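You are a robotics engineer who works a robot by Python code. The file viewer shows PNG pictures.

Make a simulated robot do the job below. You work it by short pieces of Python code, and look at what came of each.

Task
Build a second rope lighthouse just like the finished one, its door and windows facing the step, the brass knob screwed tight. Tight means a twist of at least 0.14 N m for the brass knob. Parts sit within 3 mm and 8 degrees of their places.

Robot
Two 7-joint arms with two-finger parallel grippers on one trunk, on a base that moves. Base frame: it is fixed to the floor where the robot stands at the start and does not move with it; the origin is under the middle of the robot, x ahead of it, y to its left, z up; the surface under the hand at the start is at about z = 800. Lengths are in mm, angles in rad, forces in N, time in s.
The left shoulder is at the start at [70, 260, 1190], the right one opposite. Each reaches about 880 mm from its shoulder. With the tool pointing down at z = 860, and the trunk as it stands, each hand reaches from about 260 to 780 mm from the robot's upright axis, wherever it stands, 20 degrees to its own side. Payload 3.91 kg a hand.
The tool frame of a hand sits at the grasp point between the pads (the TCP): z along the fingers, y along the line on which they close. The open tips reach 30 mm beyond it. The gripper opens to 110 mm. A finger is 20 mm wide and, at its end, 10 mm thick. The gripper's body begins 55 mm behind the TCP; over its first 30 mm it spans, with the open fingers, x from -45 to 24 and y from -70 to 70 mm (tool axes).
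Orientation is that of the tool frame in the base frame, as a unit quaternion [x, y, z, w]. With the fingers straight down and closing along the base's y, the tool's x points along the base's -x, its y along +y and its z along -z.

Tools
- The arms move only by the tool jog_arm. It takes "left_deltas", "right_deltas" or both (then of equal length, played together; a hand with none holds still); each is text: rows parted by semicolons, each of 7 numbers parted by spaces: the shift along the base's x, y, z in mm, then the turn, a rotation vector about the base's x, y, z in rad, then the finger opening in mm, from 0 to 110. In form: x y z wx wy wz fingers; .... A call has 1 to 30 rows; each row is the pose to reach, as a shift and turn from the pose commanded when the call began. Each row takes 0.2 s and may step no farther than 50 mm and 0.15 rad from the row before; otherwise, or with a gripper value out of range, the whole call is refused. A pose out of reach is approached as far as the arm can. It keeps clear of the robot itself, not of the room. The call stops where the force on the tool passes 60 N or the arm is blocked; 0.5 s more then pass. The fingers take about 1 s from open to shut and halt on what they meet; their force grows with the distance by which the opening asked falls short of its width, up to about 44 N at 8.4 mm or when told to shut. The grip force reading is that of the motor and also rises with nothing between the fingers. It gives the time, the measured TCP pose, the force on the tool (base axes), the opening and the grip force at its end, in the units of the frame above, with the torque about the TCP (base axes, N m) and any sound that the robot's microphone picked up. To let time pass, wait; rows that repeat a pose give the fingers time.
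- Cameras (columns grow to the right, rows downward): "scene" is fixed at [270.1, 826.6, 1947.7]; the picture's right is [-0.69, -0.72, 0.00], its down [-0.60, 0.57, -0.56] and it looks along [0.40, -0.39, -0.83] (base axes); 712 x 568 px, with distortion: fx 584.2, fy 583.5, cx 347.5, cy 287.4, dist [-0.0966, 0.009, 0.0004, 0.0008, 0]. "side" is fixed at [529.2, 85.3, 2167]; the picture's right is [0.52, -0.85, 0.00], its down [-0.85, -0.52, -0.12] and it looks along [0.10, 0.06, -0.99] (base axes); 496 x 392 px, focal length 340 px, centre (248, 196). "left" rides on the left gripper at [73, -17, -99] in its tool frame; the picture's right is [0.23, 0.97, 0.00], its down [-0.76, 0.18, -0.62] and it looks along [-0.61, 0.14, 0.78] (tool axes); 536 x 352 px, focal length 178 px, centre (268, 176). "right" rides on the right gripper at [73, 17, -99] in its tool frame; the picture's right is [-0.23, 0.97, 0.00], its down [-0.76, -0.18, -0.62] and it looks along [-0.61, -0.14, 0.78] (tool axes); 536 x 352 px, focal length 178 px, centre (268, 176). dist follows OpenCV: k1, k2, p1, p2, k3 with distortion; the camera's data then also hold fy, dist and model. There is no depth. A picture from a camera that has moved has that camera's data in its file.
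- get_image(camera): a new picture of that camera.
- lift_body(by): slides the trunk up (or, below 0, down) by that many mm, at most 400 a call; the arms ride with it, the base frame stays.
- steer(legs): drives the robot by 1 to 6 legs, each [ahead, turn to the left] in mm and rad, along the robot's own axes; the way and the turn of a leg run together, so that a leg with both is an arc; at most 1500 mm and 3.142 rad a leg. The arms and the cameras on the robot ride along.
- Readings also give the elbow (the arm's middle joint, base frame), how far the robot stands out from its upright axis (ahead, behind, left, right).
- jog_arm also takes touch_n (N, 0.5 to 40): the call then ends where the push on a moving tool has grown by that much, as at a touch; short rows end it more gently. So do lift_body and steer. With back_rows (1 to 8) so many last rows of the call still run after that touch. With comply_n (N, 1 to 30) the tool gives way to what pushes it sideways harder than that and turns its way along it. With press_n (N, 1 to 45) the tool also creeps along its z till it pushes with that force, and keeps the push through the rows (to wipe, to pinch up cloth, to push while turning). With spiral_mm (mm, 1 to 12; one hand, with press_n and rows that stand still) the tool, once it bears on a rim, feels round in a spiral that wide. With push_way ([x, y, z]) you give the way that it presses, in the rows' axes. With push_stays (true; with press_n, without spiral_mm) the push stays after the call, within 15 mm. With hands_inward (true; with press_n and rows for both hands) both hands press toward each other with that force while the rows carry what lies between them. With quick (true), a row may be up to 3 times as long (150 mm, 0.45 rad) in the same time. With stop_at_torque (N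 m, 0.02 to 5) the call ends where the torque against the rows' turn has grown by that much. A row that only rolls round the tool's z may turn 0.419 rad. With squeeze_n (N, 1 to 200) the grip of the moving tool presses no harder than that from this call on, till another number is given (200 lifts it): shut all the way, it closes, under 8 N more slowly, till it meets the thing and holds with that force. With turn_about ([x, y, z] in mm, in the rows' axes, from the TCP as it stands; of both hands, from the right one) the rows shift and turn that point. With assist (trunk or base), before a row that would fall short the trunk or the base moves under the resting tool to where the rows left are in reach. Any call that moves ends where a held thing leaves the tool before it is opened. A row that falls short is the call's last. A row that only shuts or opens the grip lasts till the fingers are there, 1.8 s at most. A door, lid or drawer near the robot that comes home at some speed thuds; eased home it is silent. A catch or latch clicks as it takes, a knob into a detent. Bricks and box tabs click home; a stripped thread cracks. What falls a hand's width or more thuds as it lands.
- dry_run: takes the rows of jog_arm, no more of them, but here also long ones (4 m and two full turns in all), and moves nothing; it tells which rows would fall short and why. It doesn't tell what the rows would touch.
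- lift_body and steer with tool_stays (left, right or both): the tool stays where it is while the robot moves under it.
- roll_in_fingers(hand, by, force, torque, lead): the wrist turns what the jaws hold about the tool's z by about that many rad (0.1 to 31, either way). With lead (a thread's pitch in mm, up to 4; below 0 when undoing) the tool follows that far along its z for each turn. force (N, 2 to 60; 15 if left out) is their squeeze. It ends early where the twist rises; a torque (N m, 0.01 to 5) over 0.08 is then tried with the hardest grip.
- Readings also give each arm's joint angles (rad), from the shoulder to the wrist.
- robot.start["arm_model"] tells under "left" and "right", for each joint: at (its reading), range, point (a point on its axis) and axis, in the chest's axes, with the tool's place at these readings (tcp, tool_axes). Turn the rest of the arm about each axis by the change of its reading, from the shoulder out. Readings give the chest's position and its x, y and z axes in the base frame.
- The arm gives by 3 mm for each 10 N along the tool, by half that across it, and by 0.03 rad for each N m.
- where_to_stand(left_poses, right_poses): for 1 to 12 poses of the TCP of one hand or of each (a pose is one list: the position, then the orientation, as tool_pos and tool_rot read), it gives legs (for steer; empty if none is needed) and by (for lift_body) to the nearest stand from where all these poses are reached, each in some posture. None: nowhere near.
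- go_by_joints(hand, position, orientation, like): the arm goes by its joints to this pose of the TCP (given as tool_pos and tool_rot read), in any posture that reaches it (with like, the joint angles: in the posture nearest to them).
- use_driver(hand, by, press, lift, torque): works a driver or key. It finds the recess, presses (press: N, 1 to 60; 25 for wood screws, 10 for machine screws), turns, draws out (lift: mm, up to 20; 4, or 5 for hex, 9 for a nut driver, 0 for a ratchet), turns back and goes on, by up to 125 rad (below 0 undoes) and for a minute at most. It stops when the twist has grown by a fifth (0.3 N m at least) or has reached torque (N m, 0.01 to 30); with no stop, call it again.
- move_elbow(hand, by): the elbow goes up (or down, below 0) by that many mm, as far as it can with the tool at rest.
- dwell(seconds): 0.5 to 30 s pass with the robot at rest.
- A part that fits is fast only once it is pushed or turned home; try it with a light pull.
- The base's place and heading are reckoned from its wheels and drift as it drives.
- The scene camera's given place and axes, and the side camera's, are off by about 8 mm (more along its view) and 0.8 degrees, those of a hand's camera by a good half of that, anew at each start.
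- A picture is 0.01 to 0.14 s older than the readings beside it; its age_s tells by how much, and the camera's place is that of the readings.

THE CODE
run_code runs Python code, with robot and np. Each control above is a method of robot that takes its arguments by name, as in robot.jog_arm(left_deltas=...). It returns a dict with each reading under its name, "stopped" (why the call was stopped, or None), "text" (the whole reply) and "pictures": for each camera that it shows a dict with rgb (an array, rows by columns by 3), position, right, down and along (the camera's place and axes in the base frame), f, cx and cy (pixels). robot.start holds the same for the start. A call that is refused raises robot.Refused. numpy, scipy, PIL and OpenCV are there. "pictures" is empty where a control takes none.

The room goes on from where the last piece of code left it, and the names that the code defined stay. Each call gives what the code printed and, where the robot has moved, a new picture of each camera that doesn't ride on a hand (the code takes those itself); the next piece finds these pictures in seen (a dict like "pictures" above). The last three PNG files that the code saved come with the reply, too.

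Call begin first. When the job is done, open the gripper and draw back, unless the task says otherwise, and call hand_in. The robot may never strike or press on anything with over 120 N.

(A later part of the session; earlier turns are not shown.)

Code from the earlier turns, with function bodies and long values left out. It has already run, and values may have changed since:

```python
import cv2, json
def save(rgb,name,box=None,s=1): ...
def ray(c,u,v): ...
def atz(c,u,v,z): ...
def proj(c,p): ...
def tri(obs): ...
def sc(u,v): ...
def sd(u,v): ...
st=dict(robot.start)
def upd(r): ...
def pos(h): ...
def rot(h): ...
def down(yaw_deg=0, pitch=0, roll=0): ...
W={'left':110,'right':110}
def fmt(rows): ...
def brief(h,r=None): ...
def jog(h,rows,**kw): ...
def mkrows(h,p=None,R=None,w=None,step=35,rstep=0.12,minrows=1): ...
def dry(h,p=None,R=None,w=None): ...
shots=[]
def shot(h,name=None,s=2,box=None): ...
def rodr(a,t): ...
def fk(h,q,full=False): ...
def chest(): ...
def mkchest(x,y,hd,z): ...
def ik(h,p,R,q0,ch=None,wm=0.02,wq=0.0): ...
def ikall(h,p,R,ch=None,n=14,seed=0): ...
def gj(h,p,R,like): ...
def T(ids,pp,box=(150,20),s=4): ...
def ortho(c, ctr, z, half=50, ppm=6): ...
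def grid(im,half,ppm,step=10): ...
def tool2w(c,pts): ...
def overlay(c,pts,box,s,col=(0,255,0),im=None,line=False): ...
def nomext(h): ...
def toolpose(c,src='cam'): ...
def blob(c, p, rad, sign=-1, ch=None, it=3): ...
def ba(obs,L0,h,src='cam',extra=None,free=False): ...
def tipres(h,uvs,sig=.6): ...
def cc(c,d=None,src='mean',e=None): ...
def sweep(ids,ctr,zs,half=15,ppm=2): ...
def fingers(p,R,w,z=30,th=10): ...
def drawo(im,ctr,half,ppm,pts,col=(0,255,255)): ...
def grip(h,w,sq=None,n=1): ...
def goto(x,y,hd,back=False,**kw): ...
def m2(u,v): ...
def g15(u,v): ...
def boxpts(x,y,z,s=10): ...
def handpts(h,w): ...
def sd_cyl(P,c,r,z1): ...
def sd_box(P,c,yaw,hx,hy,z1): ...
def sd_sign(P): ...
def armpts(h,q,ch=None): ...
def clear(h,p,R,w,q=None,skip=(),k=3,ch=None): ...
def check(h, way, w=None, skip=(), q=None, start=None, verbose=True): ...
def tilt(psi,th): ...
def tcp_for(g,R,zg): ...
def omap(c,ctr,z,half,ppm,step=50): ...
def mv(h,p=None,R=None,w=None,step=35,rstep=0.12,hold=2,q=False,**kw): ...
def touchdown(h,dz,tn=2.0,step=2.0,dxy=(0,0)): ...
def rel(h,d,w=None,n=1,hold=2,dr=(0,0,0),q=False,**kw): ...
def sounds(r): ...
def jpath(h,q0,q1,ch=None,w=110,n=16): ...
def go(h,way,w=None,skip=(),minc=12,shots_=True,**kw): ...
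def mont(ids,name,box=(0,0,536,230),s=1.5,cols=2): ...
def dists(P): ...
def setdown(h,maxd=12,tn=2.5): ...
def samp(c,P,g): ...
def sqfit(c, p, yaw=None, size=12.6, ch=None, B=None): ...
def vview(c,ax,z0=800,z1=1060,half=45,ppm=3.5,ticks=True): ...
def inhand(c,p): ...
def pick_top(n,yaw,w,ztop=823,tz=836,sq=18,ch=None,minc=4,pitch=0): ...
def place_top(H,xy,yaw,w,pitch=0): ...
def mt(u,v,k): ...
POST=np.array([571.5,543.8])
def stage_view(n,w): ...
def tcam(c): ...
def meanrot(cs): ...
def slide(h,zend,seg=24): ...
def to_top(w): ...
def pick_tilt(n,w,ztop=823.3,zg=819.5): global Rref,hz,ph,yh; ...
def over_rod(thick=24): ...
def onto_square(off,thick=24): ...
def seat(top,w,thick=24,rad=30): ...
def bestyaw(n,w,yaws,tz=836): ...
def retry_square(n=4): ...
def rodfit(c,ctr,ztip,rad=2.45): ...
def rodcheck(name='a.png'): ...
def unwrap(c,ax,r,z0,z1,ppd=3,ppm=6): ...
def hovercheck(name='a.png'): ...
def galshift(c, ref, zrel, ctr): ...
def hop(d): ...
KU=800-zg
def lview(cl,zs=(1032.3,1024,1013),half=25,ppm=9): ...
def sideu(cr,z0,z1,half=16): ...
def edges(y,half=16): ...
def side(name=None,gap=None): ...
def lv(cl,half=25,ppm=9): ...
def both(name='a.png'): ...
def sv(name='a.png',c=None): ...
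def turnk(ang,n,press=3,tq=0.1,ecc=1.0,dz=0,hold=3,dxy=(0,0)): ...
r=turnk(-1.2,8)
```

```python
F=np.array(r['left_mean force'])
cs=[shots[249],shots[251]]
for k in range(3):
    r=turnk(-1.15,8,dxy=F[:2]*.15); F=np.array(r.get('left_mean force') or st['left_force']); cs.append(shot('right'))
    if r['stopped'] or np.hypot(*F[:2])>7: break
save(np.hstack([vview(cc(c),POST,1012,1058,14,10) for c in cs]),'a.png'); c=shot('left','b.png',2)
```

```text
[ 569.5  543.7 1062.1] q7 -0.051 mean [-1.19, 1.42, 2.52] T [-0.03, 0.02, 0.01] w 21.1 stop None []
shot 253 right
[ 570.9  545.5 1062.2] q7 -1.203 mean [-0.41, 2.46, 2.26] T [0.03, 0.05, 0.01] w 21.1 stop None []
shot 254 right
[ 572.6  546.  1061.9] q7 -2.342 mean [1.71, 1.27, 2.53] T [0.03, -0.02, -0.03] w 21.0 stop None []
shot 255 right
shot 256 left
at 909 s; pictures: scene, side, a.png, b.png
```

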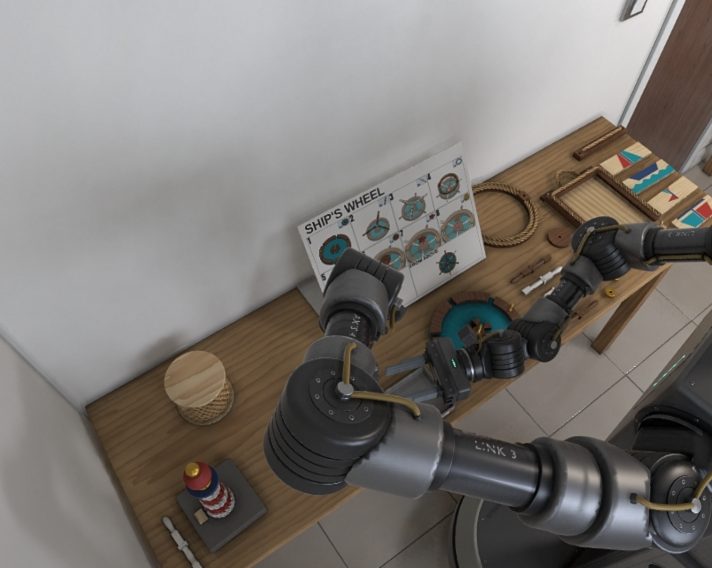

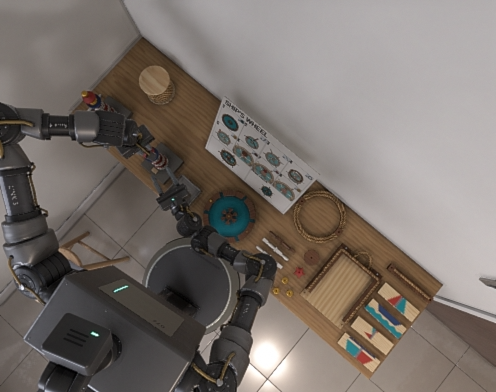

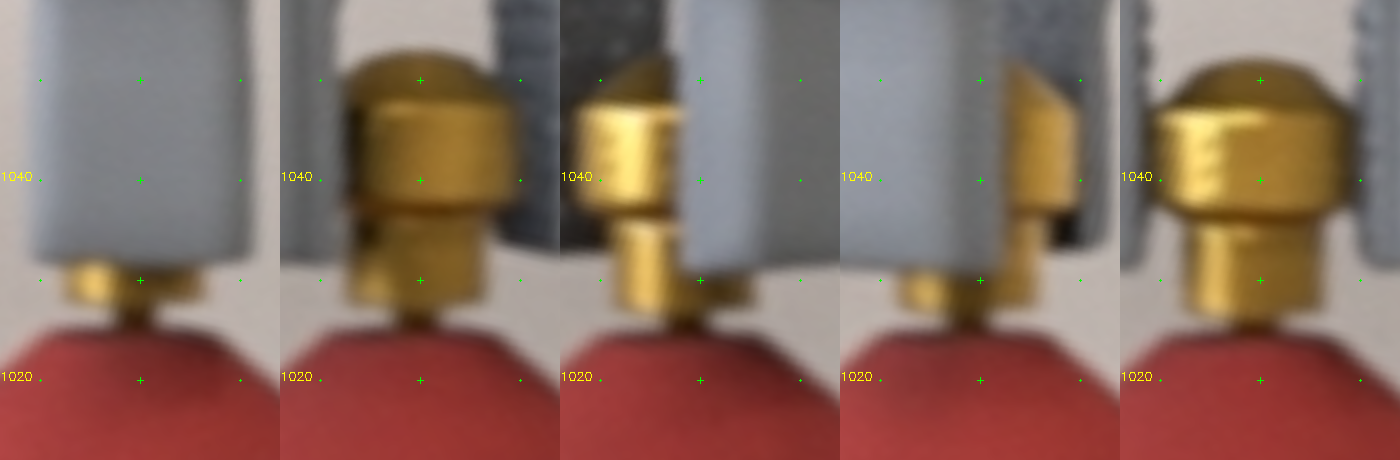

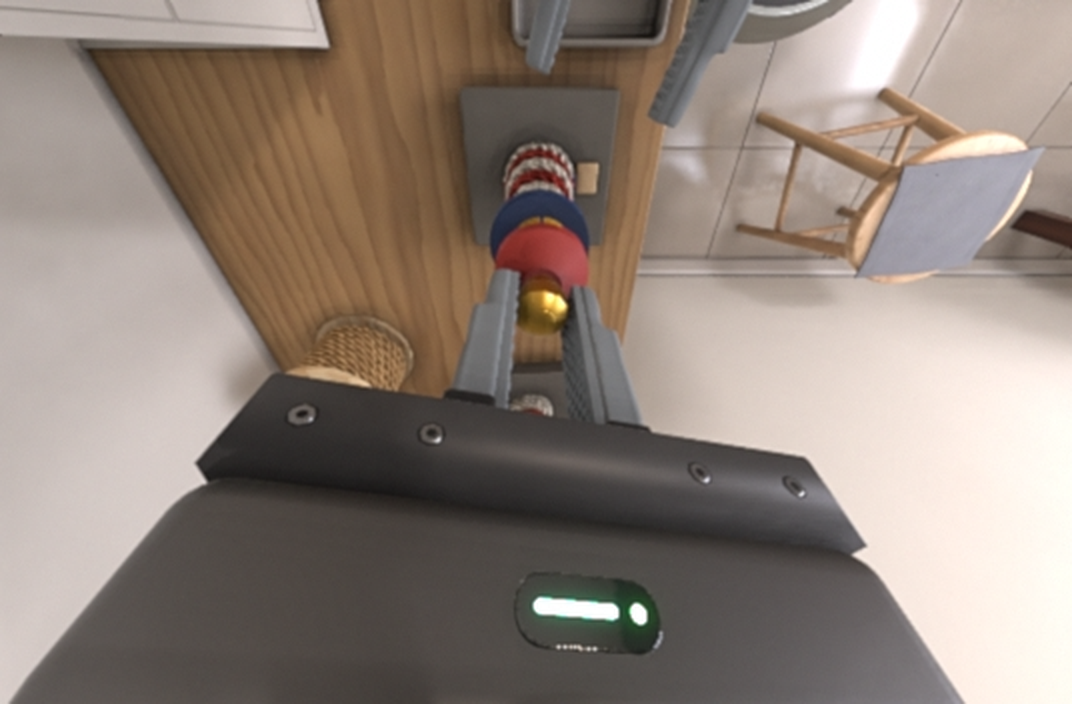

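```python
r=rel('left',[0,0,1.8],n=2,hold=4)
c1=shot('right')
r=rel('left',[0,0,-1.0],n=2,hold=3)
grip('left',32,None,2)
c2=shot('right'); cl=shot('left')
save(np.hstack([vview(cc(c),POST,1012,1058,20,10) for c in (shots[255],c1,c2)]),'a.png')
```

```text
left [ 572.6  546.  1061.9] F [0.8, 1.2, -2.3] mean [1.51, 1.17, -1.73] T [0.02, -0.01, 0.02] w 21.0 stop None []
shot 257 right
left [ 572.6  546.  1061.9] F [1.3, 1.4, -1.9] mean [1.18, 1.64, -1.57] T [0.05, -0.04, -0.01] w 21.0 stop None []
left t 912.1 pos [ 570.8  544.9 1061.6] ypr [67.82 -0.13  0.19] F [1.1, 0.0, 0.0] T [0.01, -0.03, 0.01] w 32.1 g 0.0 stop None 
shot 258 right
shot 259 left
at 912 s; pictures: scene, side, a.png
```

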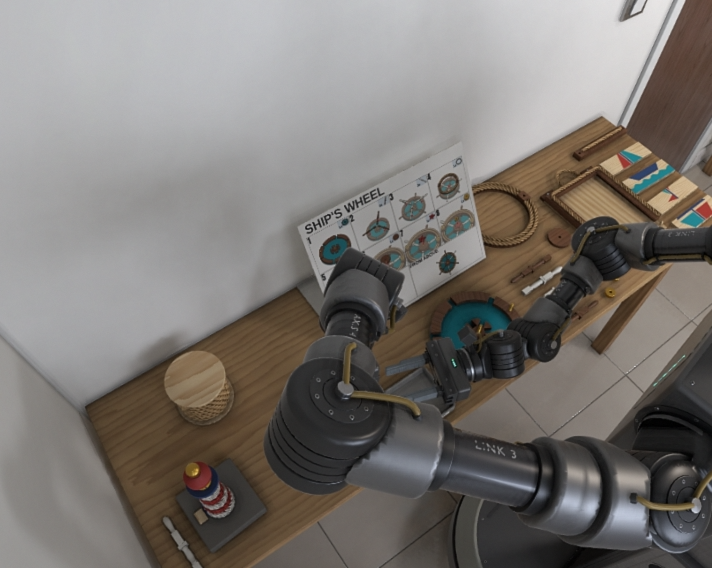

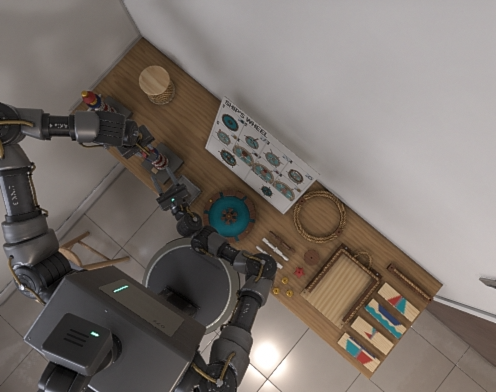

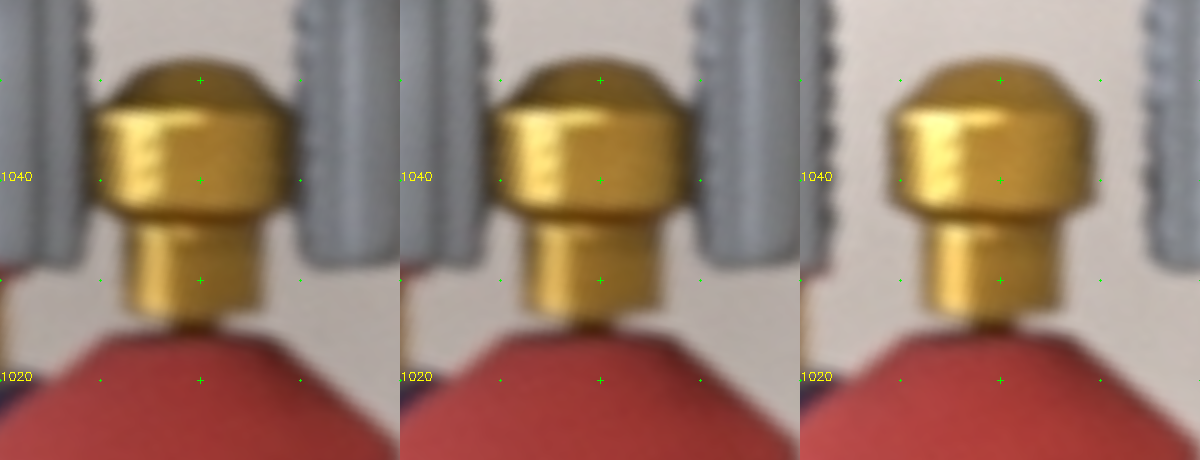

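```python
def back(q7=2.3,w=34):
    a=q7-st['left_joint angles'][6]; n=int(np.ceil(a/.25))
    r=jog('left',[[0,0,0,0,0,a*i/n,w] for i in range(1,n+1)]+[[0,0,0,0,0,a,w]]*2); brief('left',r)
back()
c0=shot('right'); cl=shot('left')
grip('left',0,15,2); r=rel('left',[0,0,0],hold=3); F=np.array(r['left_mean force'])
cs=[c0]
for k in range(3):
    r=turnk(-1.5,8,ecc=0,press=2,dxy=F[:2]*.15); F=np.array(r.get('left_mean force') or st['left_force']); cs.append(shot('right'))
    if r['stopped'] or np.hypot(*F[:2])>7: break
save(np.hstack([vview(cc(c),POST,1012,1058,16,10) for c in cs]),'a.png')
```

```text
left t 916.4 pos [ 572.9  546.1 1060.6] ypr [-26.46   0.16   0.67] F [-0.8, -0.1, -0.2] T [0.0, -0.07, -0.04] w 34.1 g 0.0 stop None 
shot 260 right
shot 261 left
left t 918.0 pos [ 570.7  545.4 1061.2] ypr [-26.46  -0.03   0.36] F [-0.4, -3.6, 0.0] T [-0.03, 0.04, -0.01] w 20.9 g 13.1 stop None 
left [ 570.7  545.7 1061.2] F [0.0, -2.9, 0.1] mean [-0.38, -2.74, 0.14] T [-0.04, 0.01, -0.02] w 20.9 stop None []
[ 570.8  545.4 1060.8] q7 0.78 mean [1.55, -1.49, 1.57] T [-0.04, -0.08, -0.04] w 20.9 stop None []
shot 262 right
[ 571.4  544.5 1059.9] q7 -0.721 mean [0.67, -0.84, 1.99] T [0.0, 0.01, -0.03] w 20.9 stop None []
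shot 263 right
[ 571.2  544.3 1059.7] q7 -2.215 mean [0.43, -0.29, 2.4] T [0.04, 0.04, 0.03] w 20.9 stop None []
shot 264 right
at 926 s; pictures: scene, side, a.png
```

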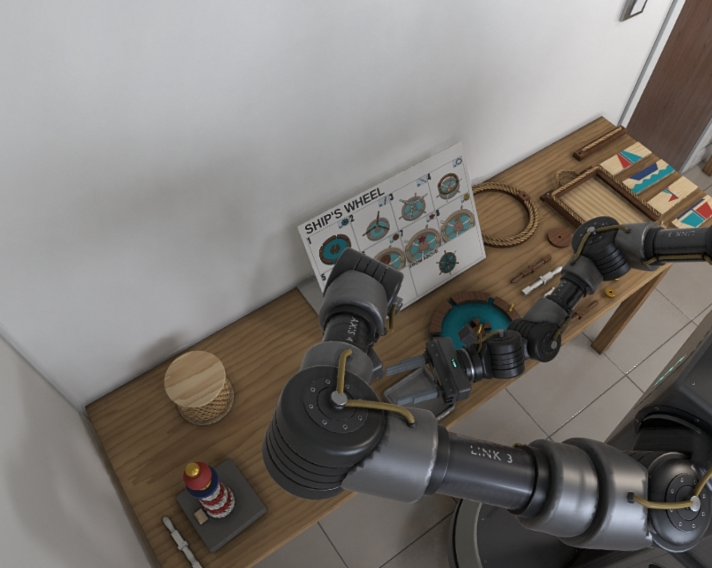

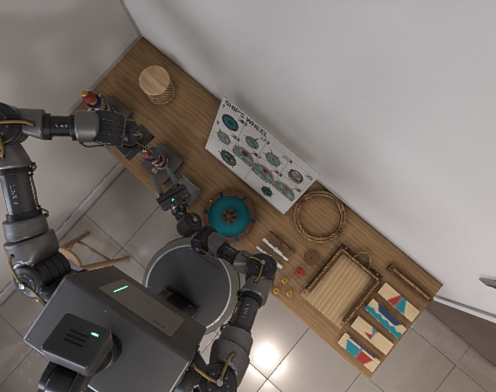

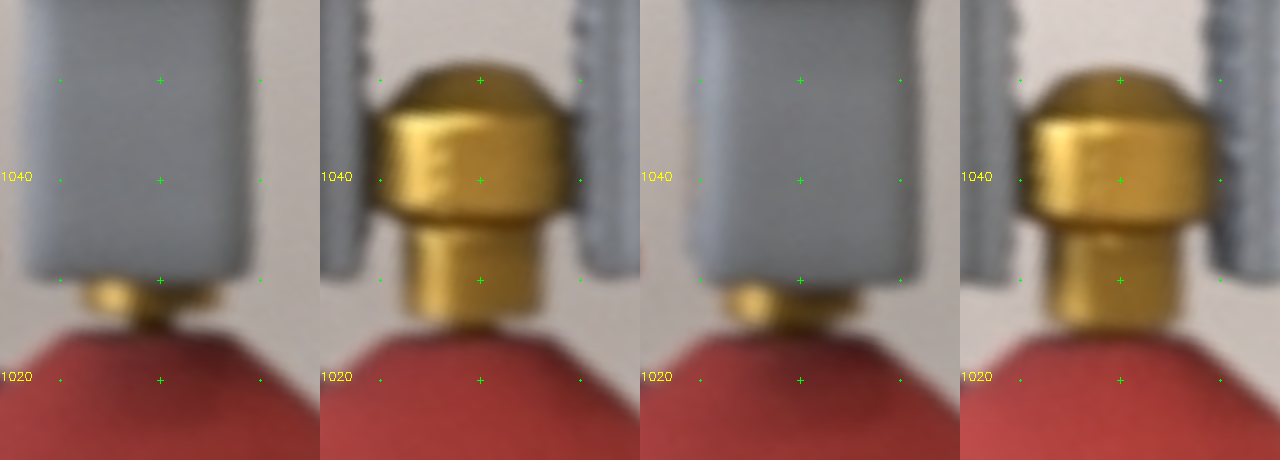

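```python
grip('left',32,None,2); back(2.0)
cref=shot('right'); lref=shot('left')
r=robot.roll_in_fingers(hand='left',by=7,force=15,torque=0.2,lead=1.5); upd(r); print(r['text'])
c=shot('right'); cl=shot('left')
save(np.hstack([vview(cc(x),POST,1012,1058,20,10) for x in (cref,c)]),'a.png')
save(np.hstack([cv2.resize(x['rgb'][20:230,200:320],(480,840),interpolation=cv2.INTER_CUBIC) for x in (cref,c)]),'b.png')
```

```text
left t 926.9 pos [ 570.8  544.5 1059.4] ypr [75.46 -0.05  0.25] F [0.2, 0.0, -0.4] T [-0.01, 0.02, 0.0] w 31.9 g 0.0 stop None 
left t 930.8 pos [ 570.6  544.7 1059. ] ypr [-42.45  -0.15   0.55] F [-0.2, -0.4, 1.3] T [-0.04, 0.0, 0.02] w 33.9 g 0.0 stop None 
shot 265 right
shot 266 left
time: 949.9
left_tool_pos: [571.1, 544.9, 1057.8]
left_tool_rot: [0.745, -0.667, 0.002, -0.004]
left_force: [-0.8, 0.3, -0.6]
left_mean force: [-0.41, 0.05, 0.1]
left_wrist_torque: [0.01, 0.01, -0.03]
left_width: 33.1
left_grasp_force: 0.0
left_joint angles: [1.801, 0.799, -1.796, 1.944, -1.457, 0.117, -1.883]
left_elbow: [434.6, 735.7, 1347.9]
right_tool_pos: [519.9, 458.0, 968.7]
right_tool_rot: [0.617, 0.37, 0.596, -0.358]
right_force: [0.1, 0.0, 0.0]
right_mean force: [-0.17, -0.16, 0.14]
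right_wrist_torque: [0.01, -0.04, -0.05]
right_width: 49.6
right_grasp_force: 0.1
right_joint angles: [0.855, 0.002, -1.859, 1.541, 0.579, -0.349, -2.316]
right_elbow: [423.9, -7.1, 1033.9]
trunk travel left (down, up): [-797.0, 143.0]
robot x, y, heading: [78.9, 228.9, -0.011]
stands out: [547.0, 284.0, 583.0, 323.0]
chest position: [77.9, 231.2, 1288.1]
chest axes: [[0.9999, -0.0148, -0.0001], [0.0148, 0.9999, 0.0], [0.0001, 0.0, 1.0]]
fingers rolled: 6.999
strokes: 3
shot 267 right
shot 268 left
at 950 s; pictures: scene, side, a.png, b.png
```

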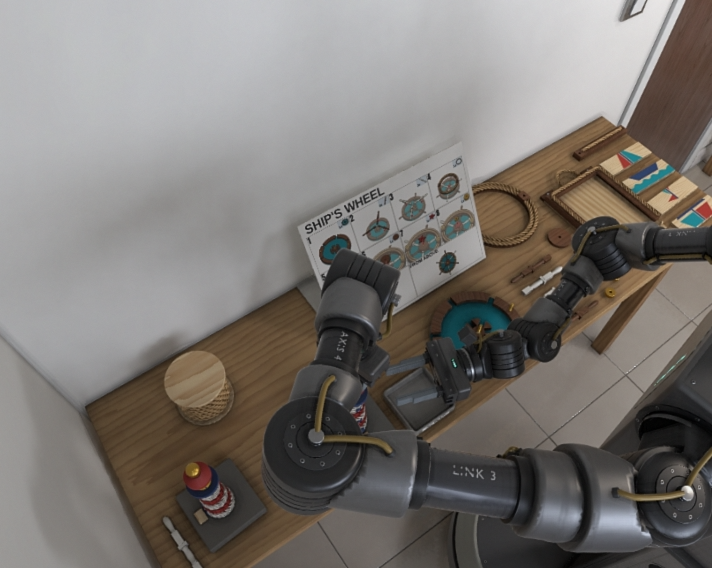

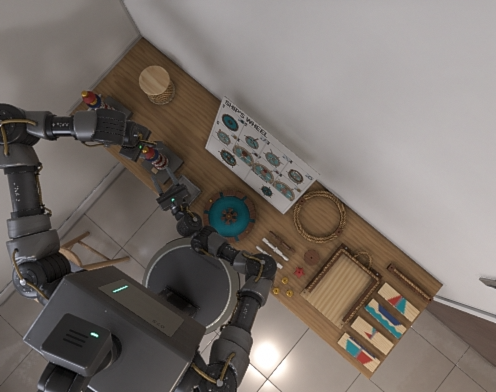

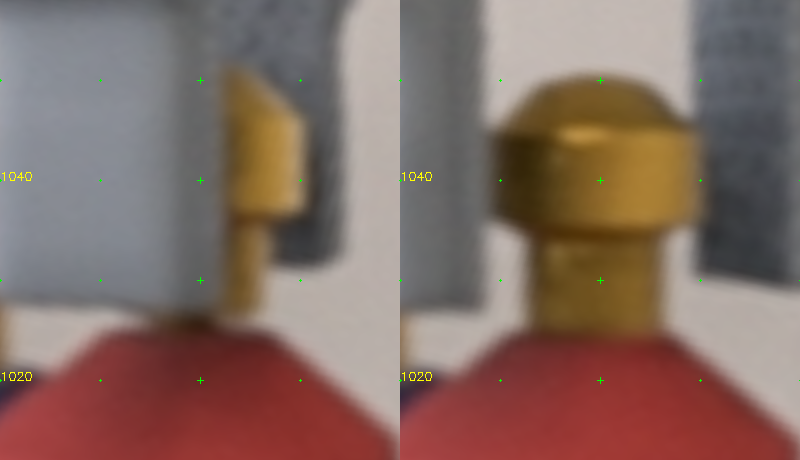

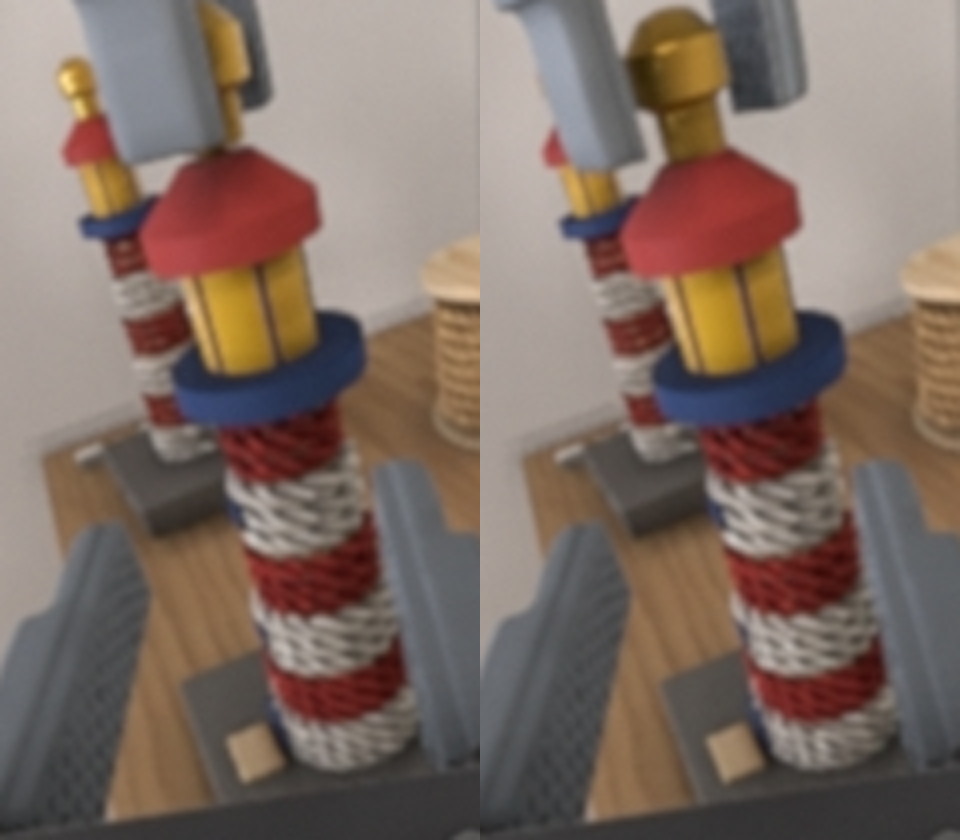

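```python
def tq(n=6):
    T=[];F=[]
    for k in range(n):
        r=robot.dwell(seconds=0.5); upd(r); T.append(r['left_wrist_torque']); F.append(r['left_force'])
    T=np.array(T); print('T',T.mean(0).round(3),'sd',T.std(0).round(3),'F',np.mean(F,0).round(1),'q7',st['left_joint angles'][6],sounds(r)); return T.mean(0)[2]
W['left']=34
rel('left',[0,0,1.5],w=34,hold=2)
back(1.3); t0=tq(8)
grip('left',0,35,2); r=rel('left',[0,0,0],hold=3); F=np.array(r['left_mean force']); tq()
r=turnk(-0.6,12,ecc=0,press=None,tq=0.10,dxy=F[:2]*.15,dz=-.15); tq()
c=shot('right'); save(np.hstack([vview(cc(x),POST,1012,1058,20,10) for x in (shots[267],c)]),'a.png')
```

```text
left [ 571.2  544.5 1060.4] F [-0.6, -0.2, 0.7] mean [-0.48, 0.04, -0.25] T [0.01, 0.01, -0.01] w 33.1 stop None []
left t 953.7 pos [ 571.7  544.7 1060.4] ypr [-81.56  -0.3   -0.35] F [0.5, 0.5, -0.3] T [0.01, 0.02, -0.02] w 33.1 g 0.0 stop None 
T [-0.   -0.01  0.01] sd [0.01 0.02 0.01] F [-0.1 -0.3 -0.2] q7 1.306 []
left t 958.9 pos [ 571.9  544.9 1060. ] ypr [-81.81  -0.46  -0.36] F [-0.8, -1.1, 0.2] T [-0.01, 0.0, -0.02] w 20.7 g 32.8 stop None 
left [ 571.9  544.9 1060. ] F [0.3, 0.3, 0.2] mean [-0.16, -0.36, 0.48] T [-0.01, 0.01, 0.01] w 20.7 stop None []
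T [-0.    0.01 -0.02] sd [0.01 0.02 0.01] F [-0.5 -0.5  0.5] q7 1.304 []
[ 571.9  544.8 1059.9] q7 0.714 mean [2.11, 1.83, 1.59] T [0.03, -0.01, 0.01] w 20.7 stop None []
T [-0.   -0.02 -0.01] sd [0.02 0.01 0.02] F [1.8 1.6 1.6] q7 0.714 []
shot 269 right
at 969 s; pictures: scene, side, a.png
```

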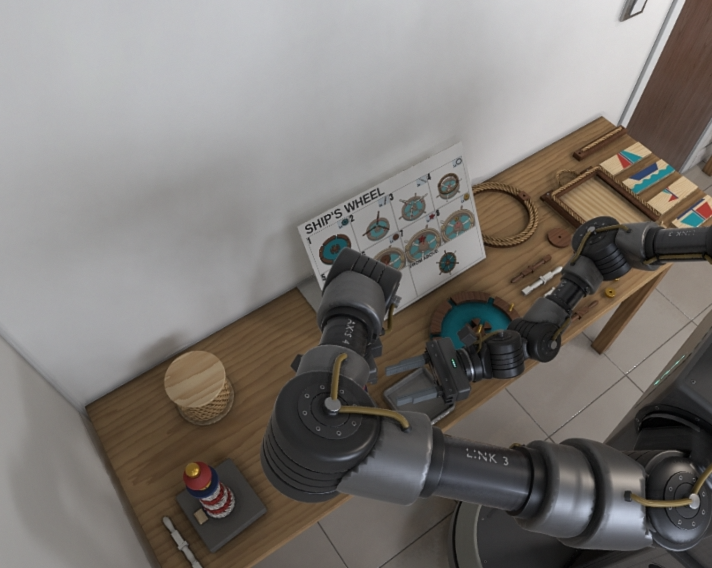

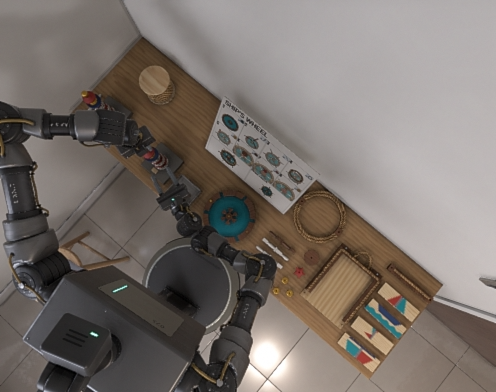

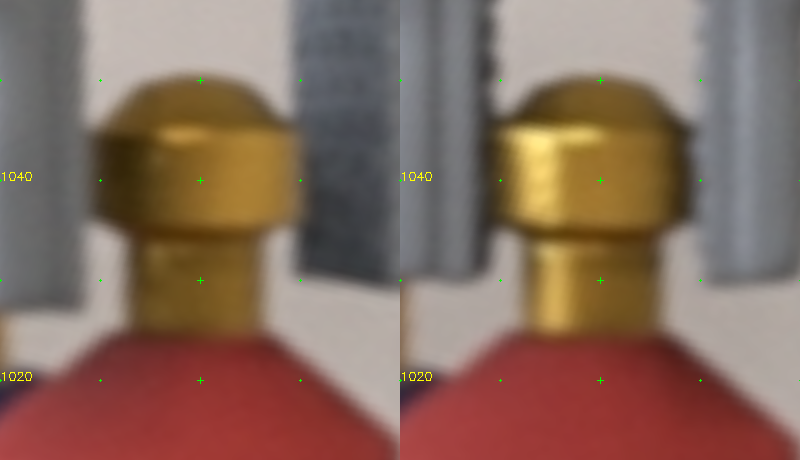

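```python
F=np.array([1.8,1.6,0]); cs=[shots[269]]
for k in range(3):
    r=turnk(-1.0,16,ecc=0,press=None,tq=0.10,dxy=F[:2]*.15,dz=-.13); F=np.array(r.get('left_mean force') or st['left_force']); t=tq(4); cs.append(shot('right'))
    if r['stopped'] or abs(t)>.06 or np.hypot(*F[:2])>7: break
save(np.hstack([vview(cc(c),POST,1012,1058,16,10) for c in cs]),'a.png')
```

```text
[ 570.8  544.2 1059.1] q7 -0.272 mean [-0.2, 0.09, 0.2] T [0.01, -0.02, -0.03] w 20.7 stop None []
T [-0.02 -0.   -0.01] sd [0.01 0.01 0.01] F [-0.2 -0.8  0.6] q7 -0.272 []
shot 270 right
[ 570.7  544.2 1059. ] q7 -1.26 mean [-0.54, -0.31, 0.96] T [0.01, 0.02, 0.02] w 20.7 stop None []
T [-0.01 -0.01 -0.02] sd [0.01 0.02 0.01] F [-0.6 -0.4  0.4] q7 -1.26 []
shot 271 right
[ 570.7  544.3 1058.8] q7 -2.262 mean [-0.38, -0.11, 0.41] T [-0.04, 0.02, 0.0] w 20.7 stop None []
T [ 0.    0.01 -0.03] sd [0.01 0.02 0.01] F [-0.2 -0.9  0.4] q7 -2.262 []
shot 272 right
at 987 s; pictures: scene, side, a.png
```

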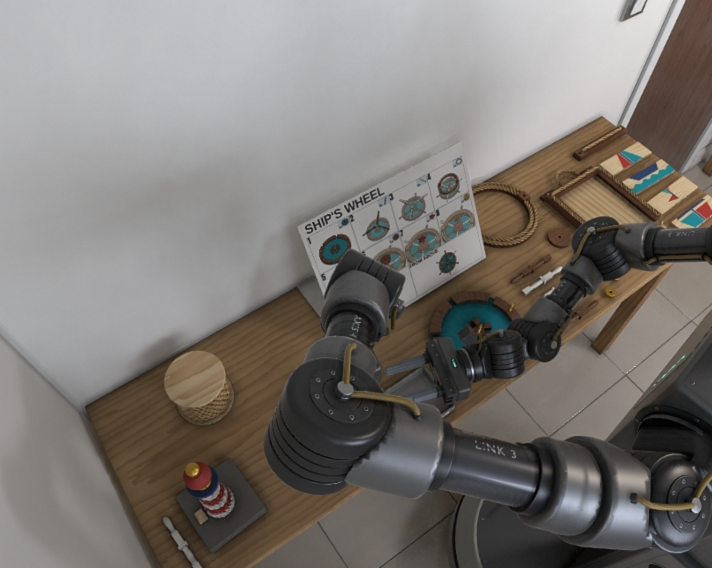

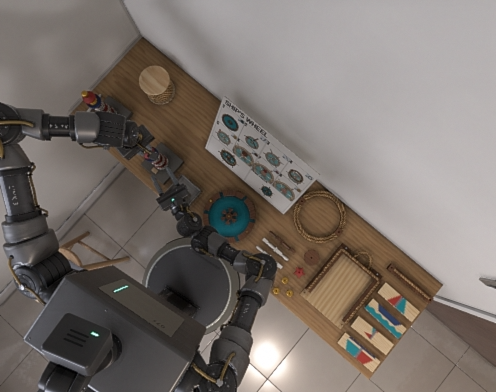

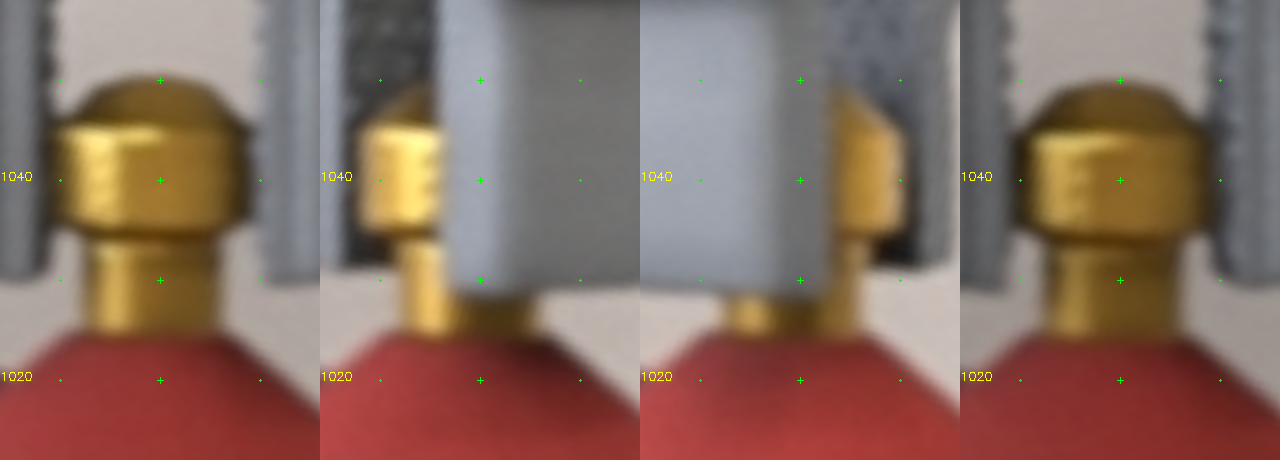

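```python
def stroke(q0=2.3,pieces=4,ang=-1.15):
    grip('left',32,None,2); back(q0)
    grip('left',0,35,2); r=rel('left',[0,0,0],hold=3); F=np.array(r['left_mean force']); cs=[]
    for k in range(pieces):
        r=turnk(ang,16,ecc=0,press=None,tq=0.10,dxy=F[:2]*.15,dz=-.15); F=np.array(r.get('left_mean force') or st['left_force']); t=tq(3); cs.append(shot('right'))
        if r['stopped'] or abs(t)>.06 or np.hypot(*F[:2])>7: break
    return cs
cs=stroke()
save(np.hstack([vview(cc(c),POST,1012,1058,16,10) for c in cs]),'a.png')
```

```text
left t 987.8 pos [ 570.9  544.5 1058.6] ypr [71.86 -0.21 -0.29] F [-0.4, 0.2, 1.1] T [0.0, -0.03, 0.0] w 31.8 g 0.0 stop None 
left t 992.0 pos [ 571.8  544.  1059.7] ypr [-26.71  -0.16  -0.2 ] F [-1.3, -0.2, -0.6] T [0.0, -0.02, 0.0] w 33.7 g 0.1 stop None 
left t 993.2 pos [ 571.6  544.3 1059.4] ypr [-26.71  -0.16  -0.2 ] F [2.0, 0.5, 1.4] T [-0.01, 0.0, -0.02] w 20.7 g 32.9 stop None 
left [ 571.6  544.3 1059.4] F [1.7, 1.5, 1.3] mean [1.83, 2.13, 1.29] T [-0.01, -0.02, -0.02] w 20.7 stop None []
[ 571.   544.1 1058.9] q7 1.129 mean [0.6, -2.51, 0.22] T [0.01, -0.01, 0.02] w 20.7 stop None []
T [-0.03 -0.02  0.01] sd [0.01 0.01 0.01] F [ 0.2 -2.7 -0.2] q7 1.129 []
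shot 273 right
[ 570.7  544.6 1058.8] q7 -0.007 mean [-2.73, -1.19, 0.18] T [-0.05, 0.02, 0.04] w 20.7 stop None []
T [-0.    0.02  0.02] sd [0.02 0.02 0.01] F [-3.  -1.8  0.2] q7 -0.009 []
shot 274 right
[ 571.2  545.9 1058.6] q7 -1.154 mean [0.1, 3.17, -0.02] T [0.1, -0.06, 0.05] w 20.7 stop None []
T [ 0.09 -0.03  0.04] sd [0.02 0.02 0.01] F [ 0.6  3.  -0.2] q7 -1.155 []
shot 275 right
[ 572.8  544.6 1058.5] q7 -2.302 mean [2.94, -0.15, -0.24] T [0.01, 0.05, 0.07] w 20.7 stop None []
T [ 0.01 -0.01  0.02] sd [0.01 0.01 0.02] F [ 2.5  0.  -0.5] q7 -2.304 []
shot 276 right
at 1017 s; pictures: scene, side, a.png
```

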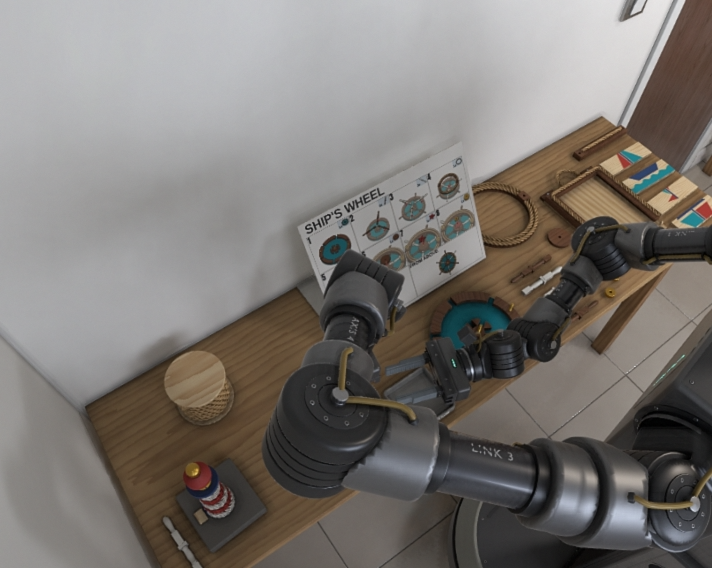

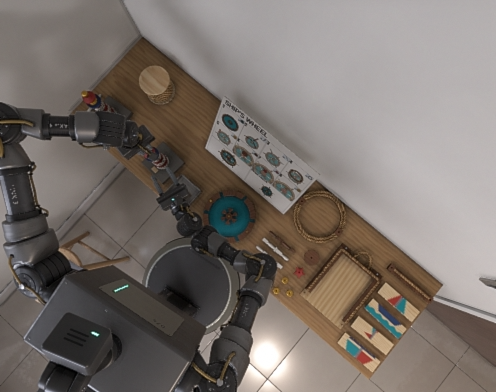

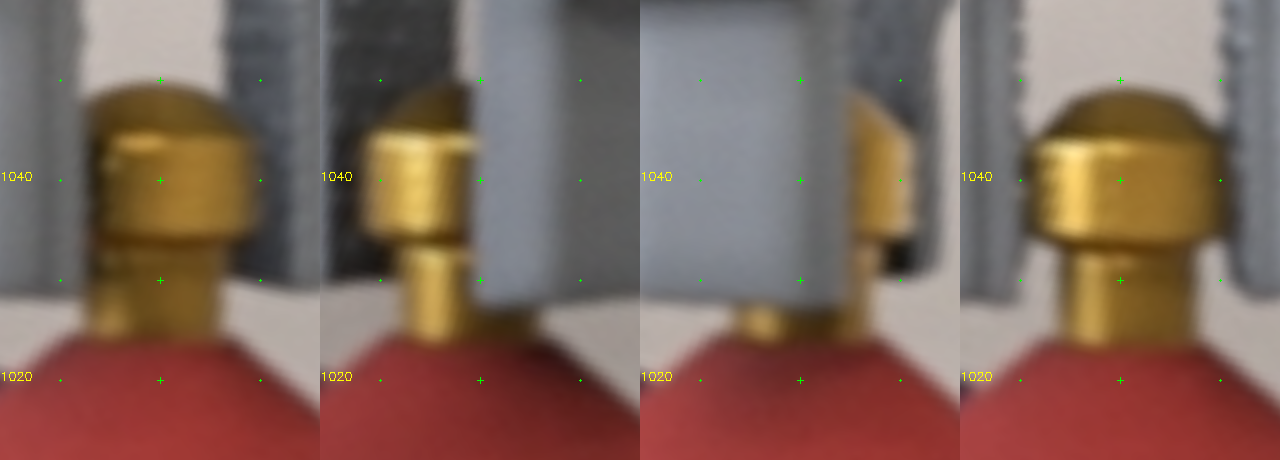

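```python
grip('left',32,None,2)
c=shot('right'); cl=shot('left','c.png',2)
save(np.hstack([cv2.resize(x['rgb'][20:230,200:320],(360,630),interpolation=cv2.INTER_CUBIC) for x in (shots[265],shots[272],shots[276],c)]),'b.png')
save(np.hstack([grid(ortho(cc(x),POST,826,90,3),90,3,10) for x in (shots[256],cl)]),'a.png')
```

```text
left t 1017.9 pos [ 572.2  545.2 1059.9] ypr [69.8   0.17 -0.44] F [0.1, -0.1, 0.4] T [0.01, -0.03, -0.04] w 31.5 g 0.1 stop None 
shot 277 right
shot 278 left
at 1018 s; pictures: scene, side, c.png, b.png, a.png
```

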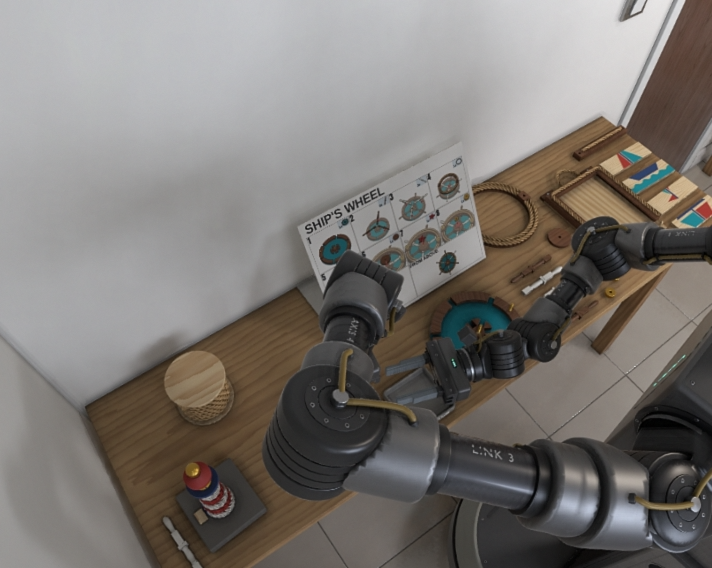

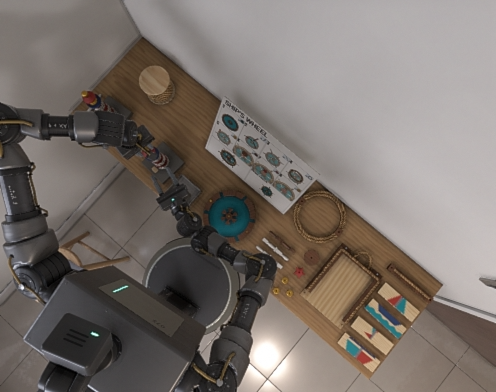

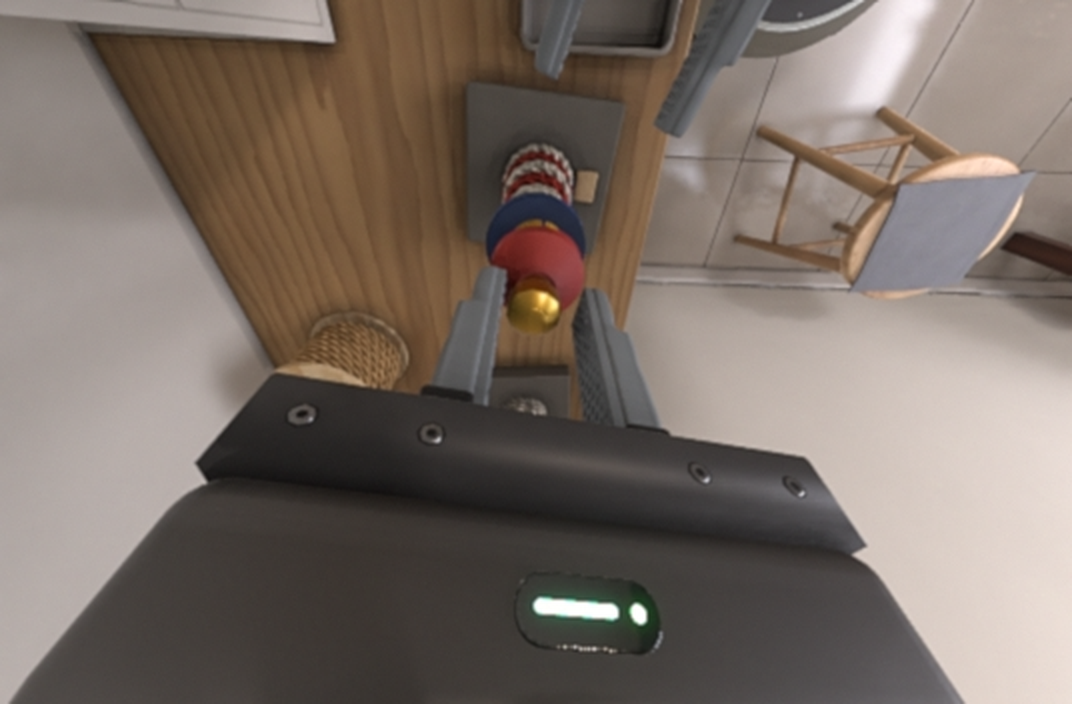

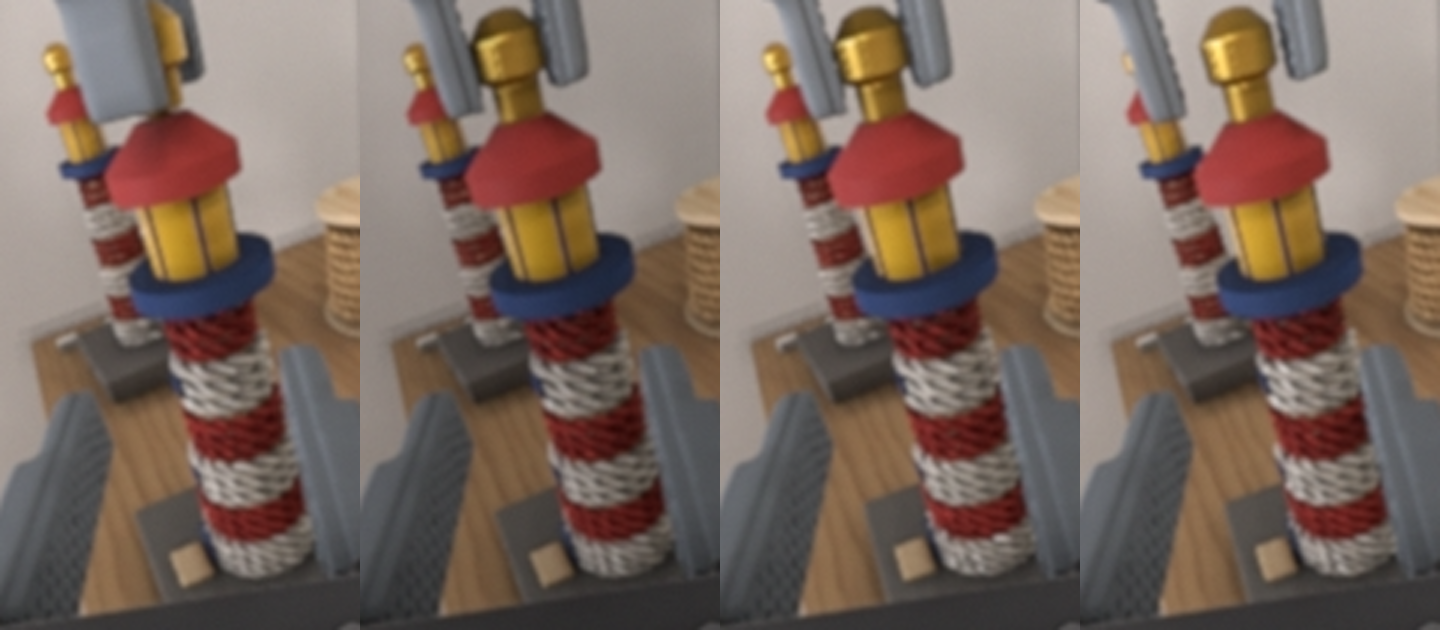

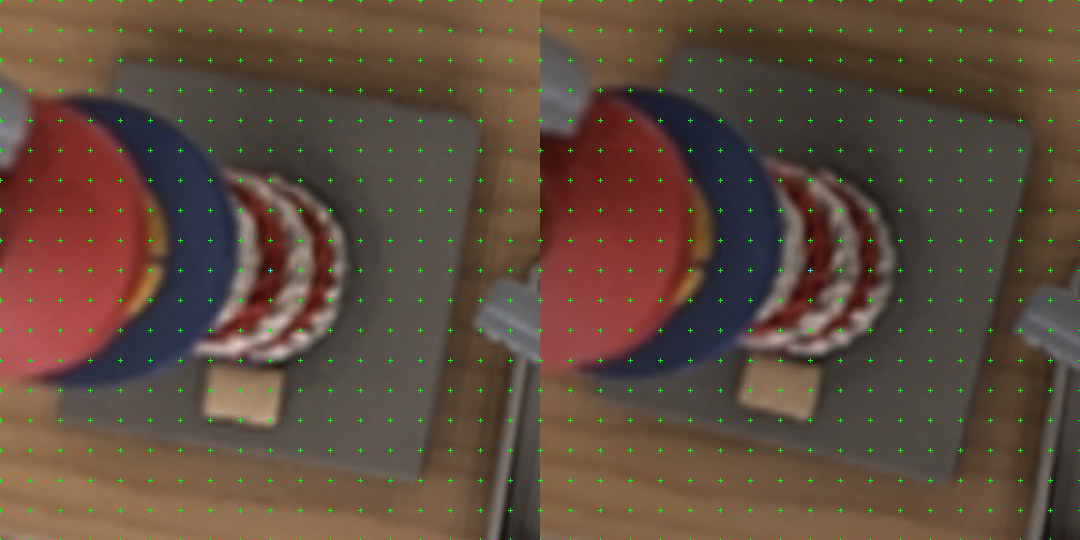

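```python
NP=POST+np.array([2.0,-1.7])
for psi,th in [(62,45),(70,45),(62,50)]:
    Rr=tilt(psi,th); a=np.radians(psi); u=np.array([np.cos(a),np.sin(a),0])
    tip=np.r_[NP,826+7.5]-49*u; tcp=tcp_for(tip,Rr,30); print(psi,th,tcp)
    check('right',[(pos('right')-40*u,tilt(psi,80)),(tcp-45*u+[0,0,60],Rr),(tcp+[0,0,20],Rr),(tcp,Rr)],w=6,skip=('plate',))
```

```text
62 45 [540.54 480.11 854.71]
[501.42 423.28 967.8 ] ikerr 0.0 margin 0.51 [ 0.88  0.11 -1.83  1.75  0.46 -0.53 -2.33] [(('fing', 'stack'), 77.4), (('arm', 'jig'), 77.7), (('body', 'jig'), 86.9)]
[519.41 440.37 914.71] ikerr 0.0 margin 0.33 [ 0.99 -0.07 -1.52  1.56 -0.66 -0.77 -1.69] [(('fing', 'tray'), 51.4), (('fing', 'stack'), 56.9), (('fing', 'post'), 78.3)]
[540.54 480.11 874.71] ikerr 0.0 margin 0.21 [ 0.95 -0.19 -1.56  1.28 -0.51 -0.65 -1.85] [(('fing', 'stack'), 11.9), (('fing', 'tray'), 25.5), (('fing', 'post'), 33.3)]
[540.54 480.11 854.71] ikerr 0.0 margin 0.21 [ 0.91 -0.19 -1.58  1.23 -0.46 -0.62 -1.91] [(('fing', 'tray'), 10.1), (('fing', 'stack'), 11.9), (('fing', 'table'), 26.4)]
70 45 [549.49 476.12 854.71]
[506.52 421.01 967.8 ] ikerr 0.0 margin 0.54 [ 0.95  0.14 -1.83  1.72  0.32 -0.37 -2.21] [(('fing', 'stack'), 76.0), (('arm', 'jig'), 84.7), (('body', 'jig'), 87.0)]
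[534.09 433.84 914.71] ikerr 0.0 margin 0.35 [ 1.1  -0.05 -1.62  1.51 -0.62 -0.54 -1.71] [(('fing', 'tray'), 51.4), (('fing', 'stack'), 57.4), (('fing', 'post'), 78.8)]
[549.49 476.12 874.71] ikerr 0.0 margin 0.22 [ 1.02 -0.18 -1.61  1.23 -0.53 -0.46 -1.88] [(('fing', 'stack'), 12.4), (('fing', 'tray'), 25.1), (('fing', 'post'), 33.8)]
[549.49 476.12 854.71] ikerr 0.0 margin 0.22 [ 0.98 -0.18 -1.62  1.17 -0.5  -0.44 -1.94] [(('fing', 'tray'), 10.2), (('fing', 'stack'), 12.4), (('fing', 'table'), 26.4)]
62 50 [539.71 478.54 852.78]
[501.42 423.28 967.8 ] ikerr 0.0 margin 0.51 [ 0.88  0.11 -1.83  1.75  0.46 -0.53 -2.33] [(('fing', 'stack'), 77.4), (('arm', 'jig'), 77.7), (('body', 'jig'), 86.9)]
[518.58 438.81 912.78] ikerr 0.0 margin 0.37 [ 0.96 -0.03 -1.58  1.6  -0.47 -0.76 -1.8 ] [(('fing', 'tray'), 50.8), (('fing', 'stack'), 57.5), (('body', 'jig'), 71.9)]
[539.71 478.54 872.78] ikerr 0.0 margin 0.26 [ 0.92 -0.15 -1.6   1.32 -0.35 -0.63 -1.93] [(('fing', 'stack'), 12.5), (('fing', 'tray'), 24.8), (('fing', 'post'), 33.9)]
[539.71 478.54 852.78] ikerr 0.0 margin 0.25 [ 0.89 -0.15 -1.62  1.26 -0.3  -0.59 -1.98] [(('fing', 'tray'), 7.7), (('fing', 'stack'), 12.5), (('body', 'tray'), 18.7)]
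at 1018 s; pictures: none, as the robot has not moved
```

```python
psi,th=68,45
Rr=tilt(psi,th); a=np.radians(psi); u=np.array([np.cos(a),np.sin(a),0])
tip=np.r_[NP,826+7.5]-50*u; tcpR=tcp_for(tip,Rr,30)
go('right',[(pos('right')-40*u,tilt(psi,80)),(tcpR-45*u+[0,0,60],Rr)],w=6,shots_=False)
c0=shot('right')
go('right',[(tcpR-6*u+[0,0,22],Rr)],w=6,skip=('plate',),minc=10,step=10)
c=shots[-1]; save(c['rgb'],'a.png',None,2)
ims=[]
for x in (c0,c):
    g=grid(ortho(cc(x),POST,826,90,3),90,3,10); q=(90-(tip[:2]-POST))*3; cv2.circle(g,(int(q[1]),int(q[0])),6,(255,0,255),2); ims.append(g)
save(np.hstack(ims),'b.png'); brief('left')
```

```text
[505.22 421.51 967.8 ] ikerr 0.0 margin 0.53 [ 0.93  0.13 -1.83  1.73  0.35 -0.42 -2.24] [(('fing', 'stack'), 76.5), (('arm', 'jig'), 82.4), (('body', 'jig'), 86.9)]
[529.97 434.35 914.71] ikerr 0.0 margin 0.35 [ 1.08 -0.05 -1.6   1.53 -0.63 -0.6  -1.69] [(('fing', 'tray'), 51.4), (('fing', 'stack'), 58.3), (('fing', 'plate'), 70.3)]
right t 1019.3 pos [504.  421.5 969.4] ypr [-112.65   79.99   -0.48] F [0.2, 0.4, 0.1] T [0.0, 0.01, 0.01] w 31.2 g 0.0 stop None 
right t 1021.4 pos [531.5 433.6 914.8] ypr [-111.76   44.98    0.08] F [-0.2, 0.0, 0.3] T [-0.03, 0.01, 0.0] w 5.2 g 0.0 stop None 
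[1.197, -0.072, -1.763, 1.536, -0.536, -0.539, -1.562] [491.1, 22.6, 1146.1]
shot 279 right
[544.58 470.51 876.71] ikerr 0.0 margin 0.23 [ 1.09 -0.18 -1.73  1.28 -0.48 -0.47 -1.73] [(('fing', 'stack'), 19.3), (('fing', 'tray'), 21.7), (('fing', 'post'), 40.6)]
right t 1023.1 pos [544.1 470.9 875.7] ypr [-111.64   44.95    0.13] F [-0.7, 0.3, -0.4] T [-0.01, 0.02, 0.0] w 5.2 g 0.1 stop None 
shot 280 right
[1.134, -0.185, -1.808, 1.29, -0.447, -0.445, -1.66] [473.4, 64.5, 1125.3]
left t 1023.1 pos [ 571.1  544.4 1059. ] ypr [69.8   0.17 -0.44] F [-0.1, 0.5, 0.2] T [0.0, 0.01, -0.01] w 31.5 g 0.1 stop None
at 1023 s; pictures: scene, side, a.png, b.png
```

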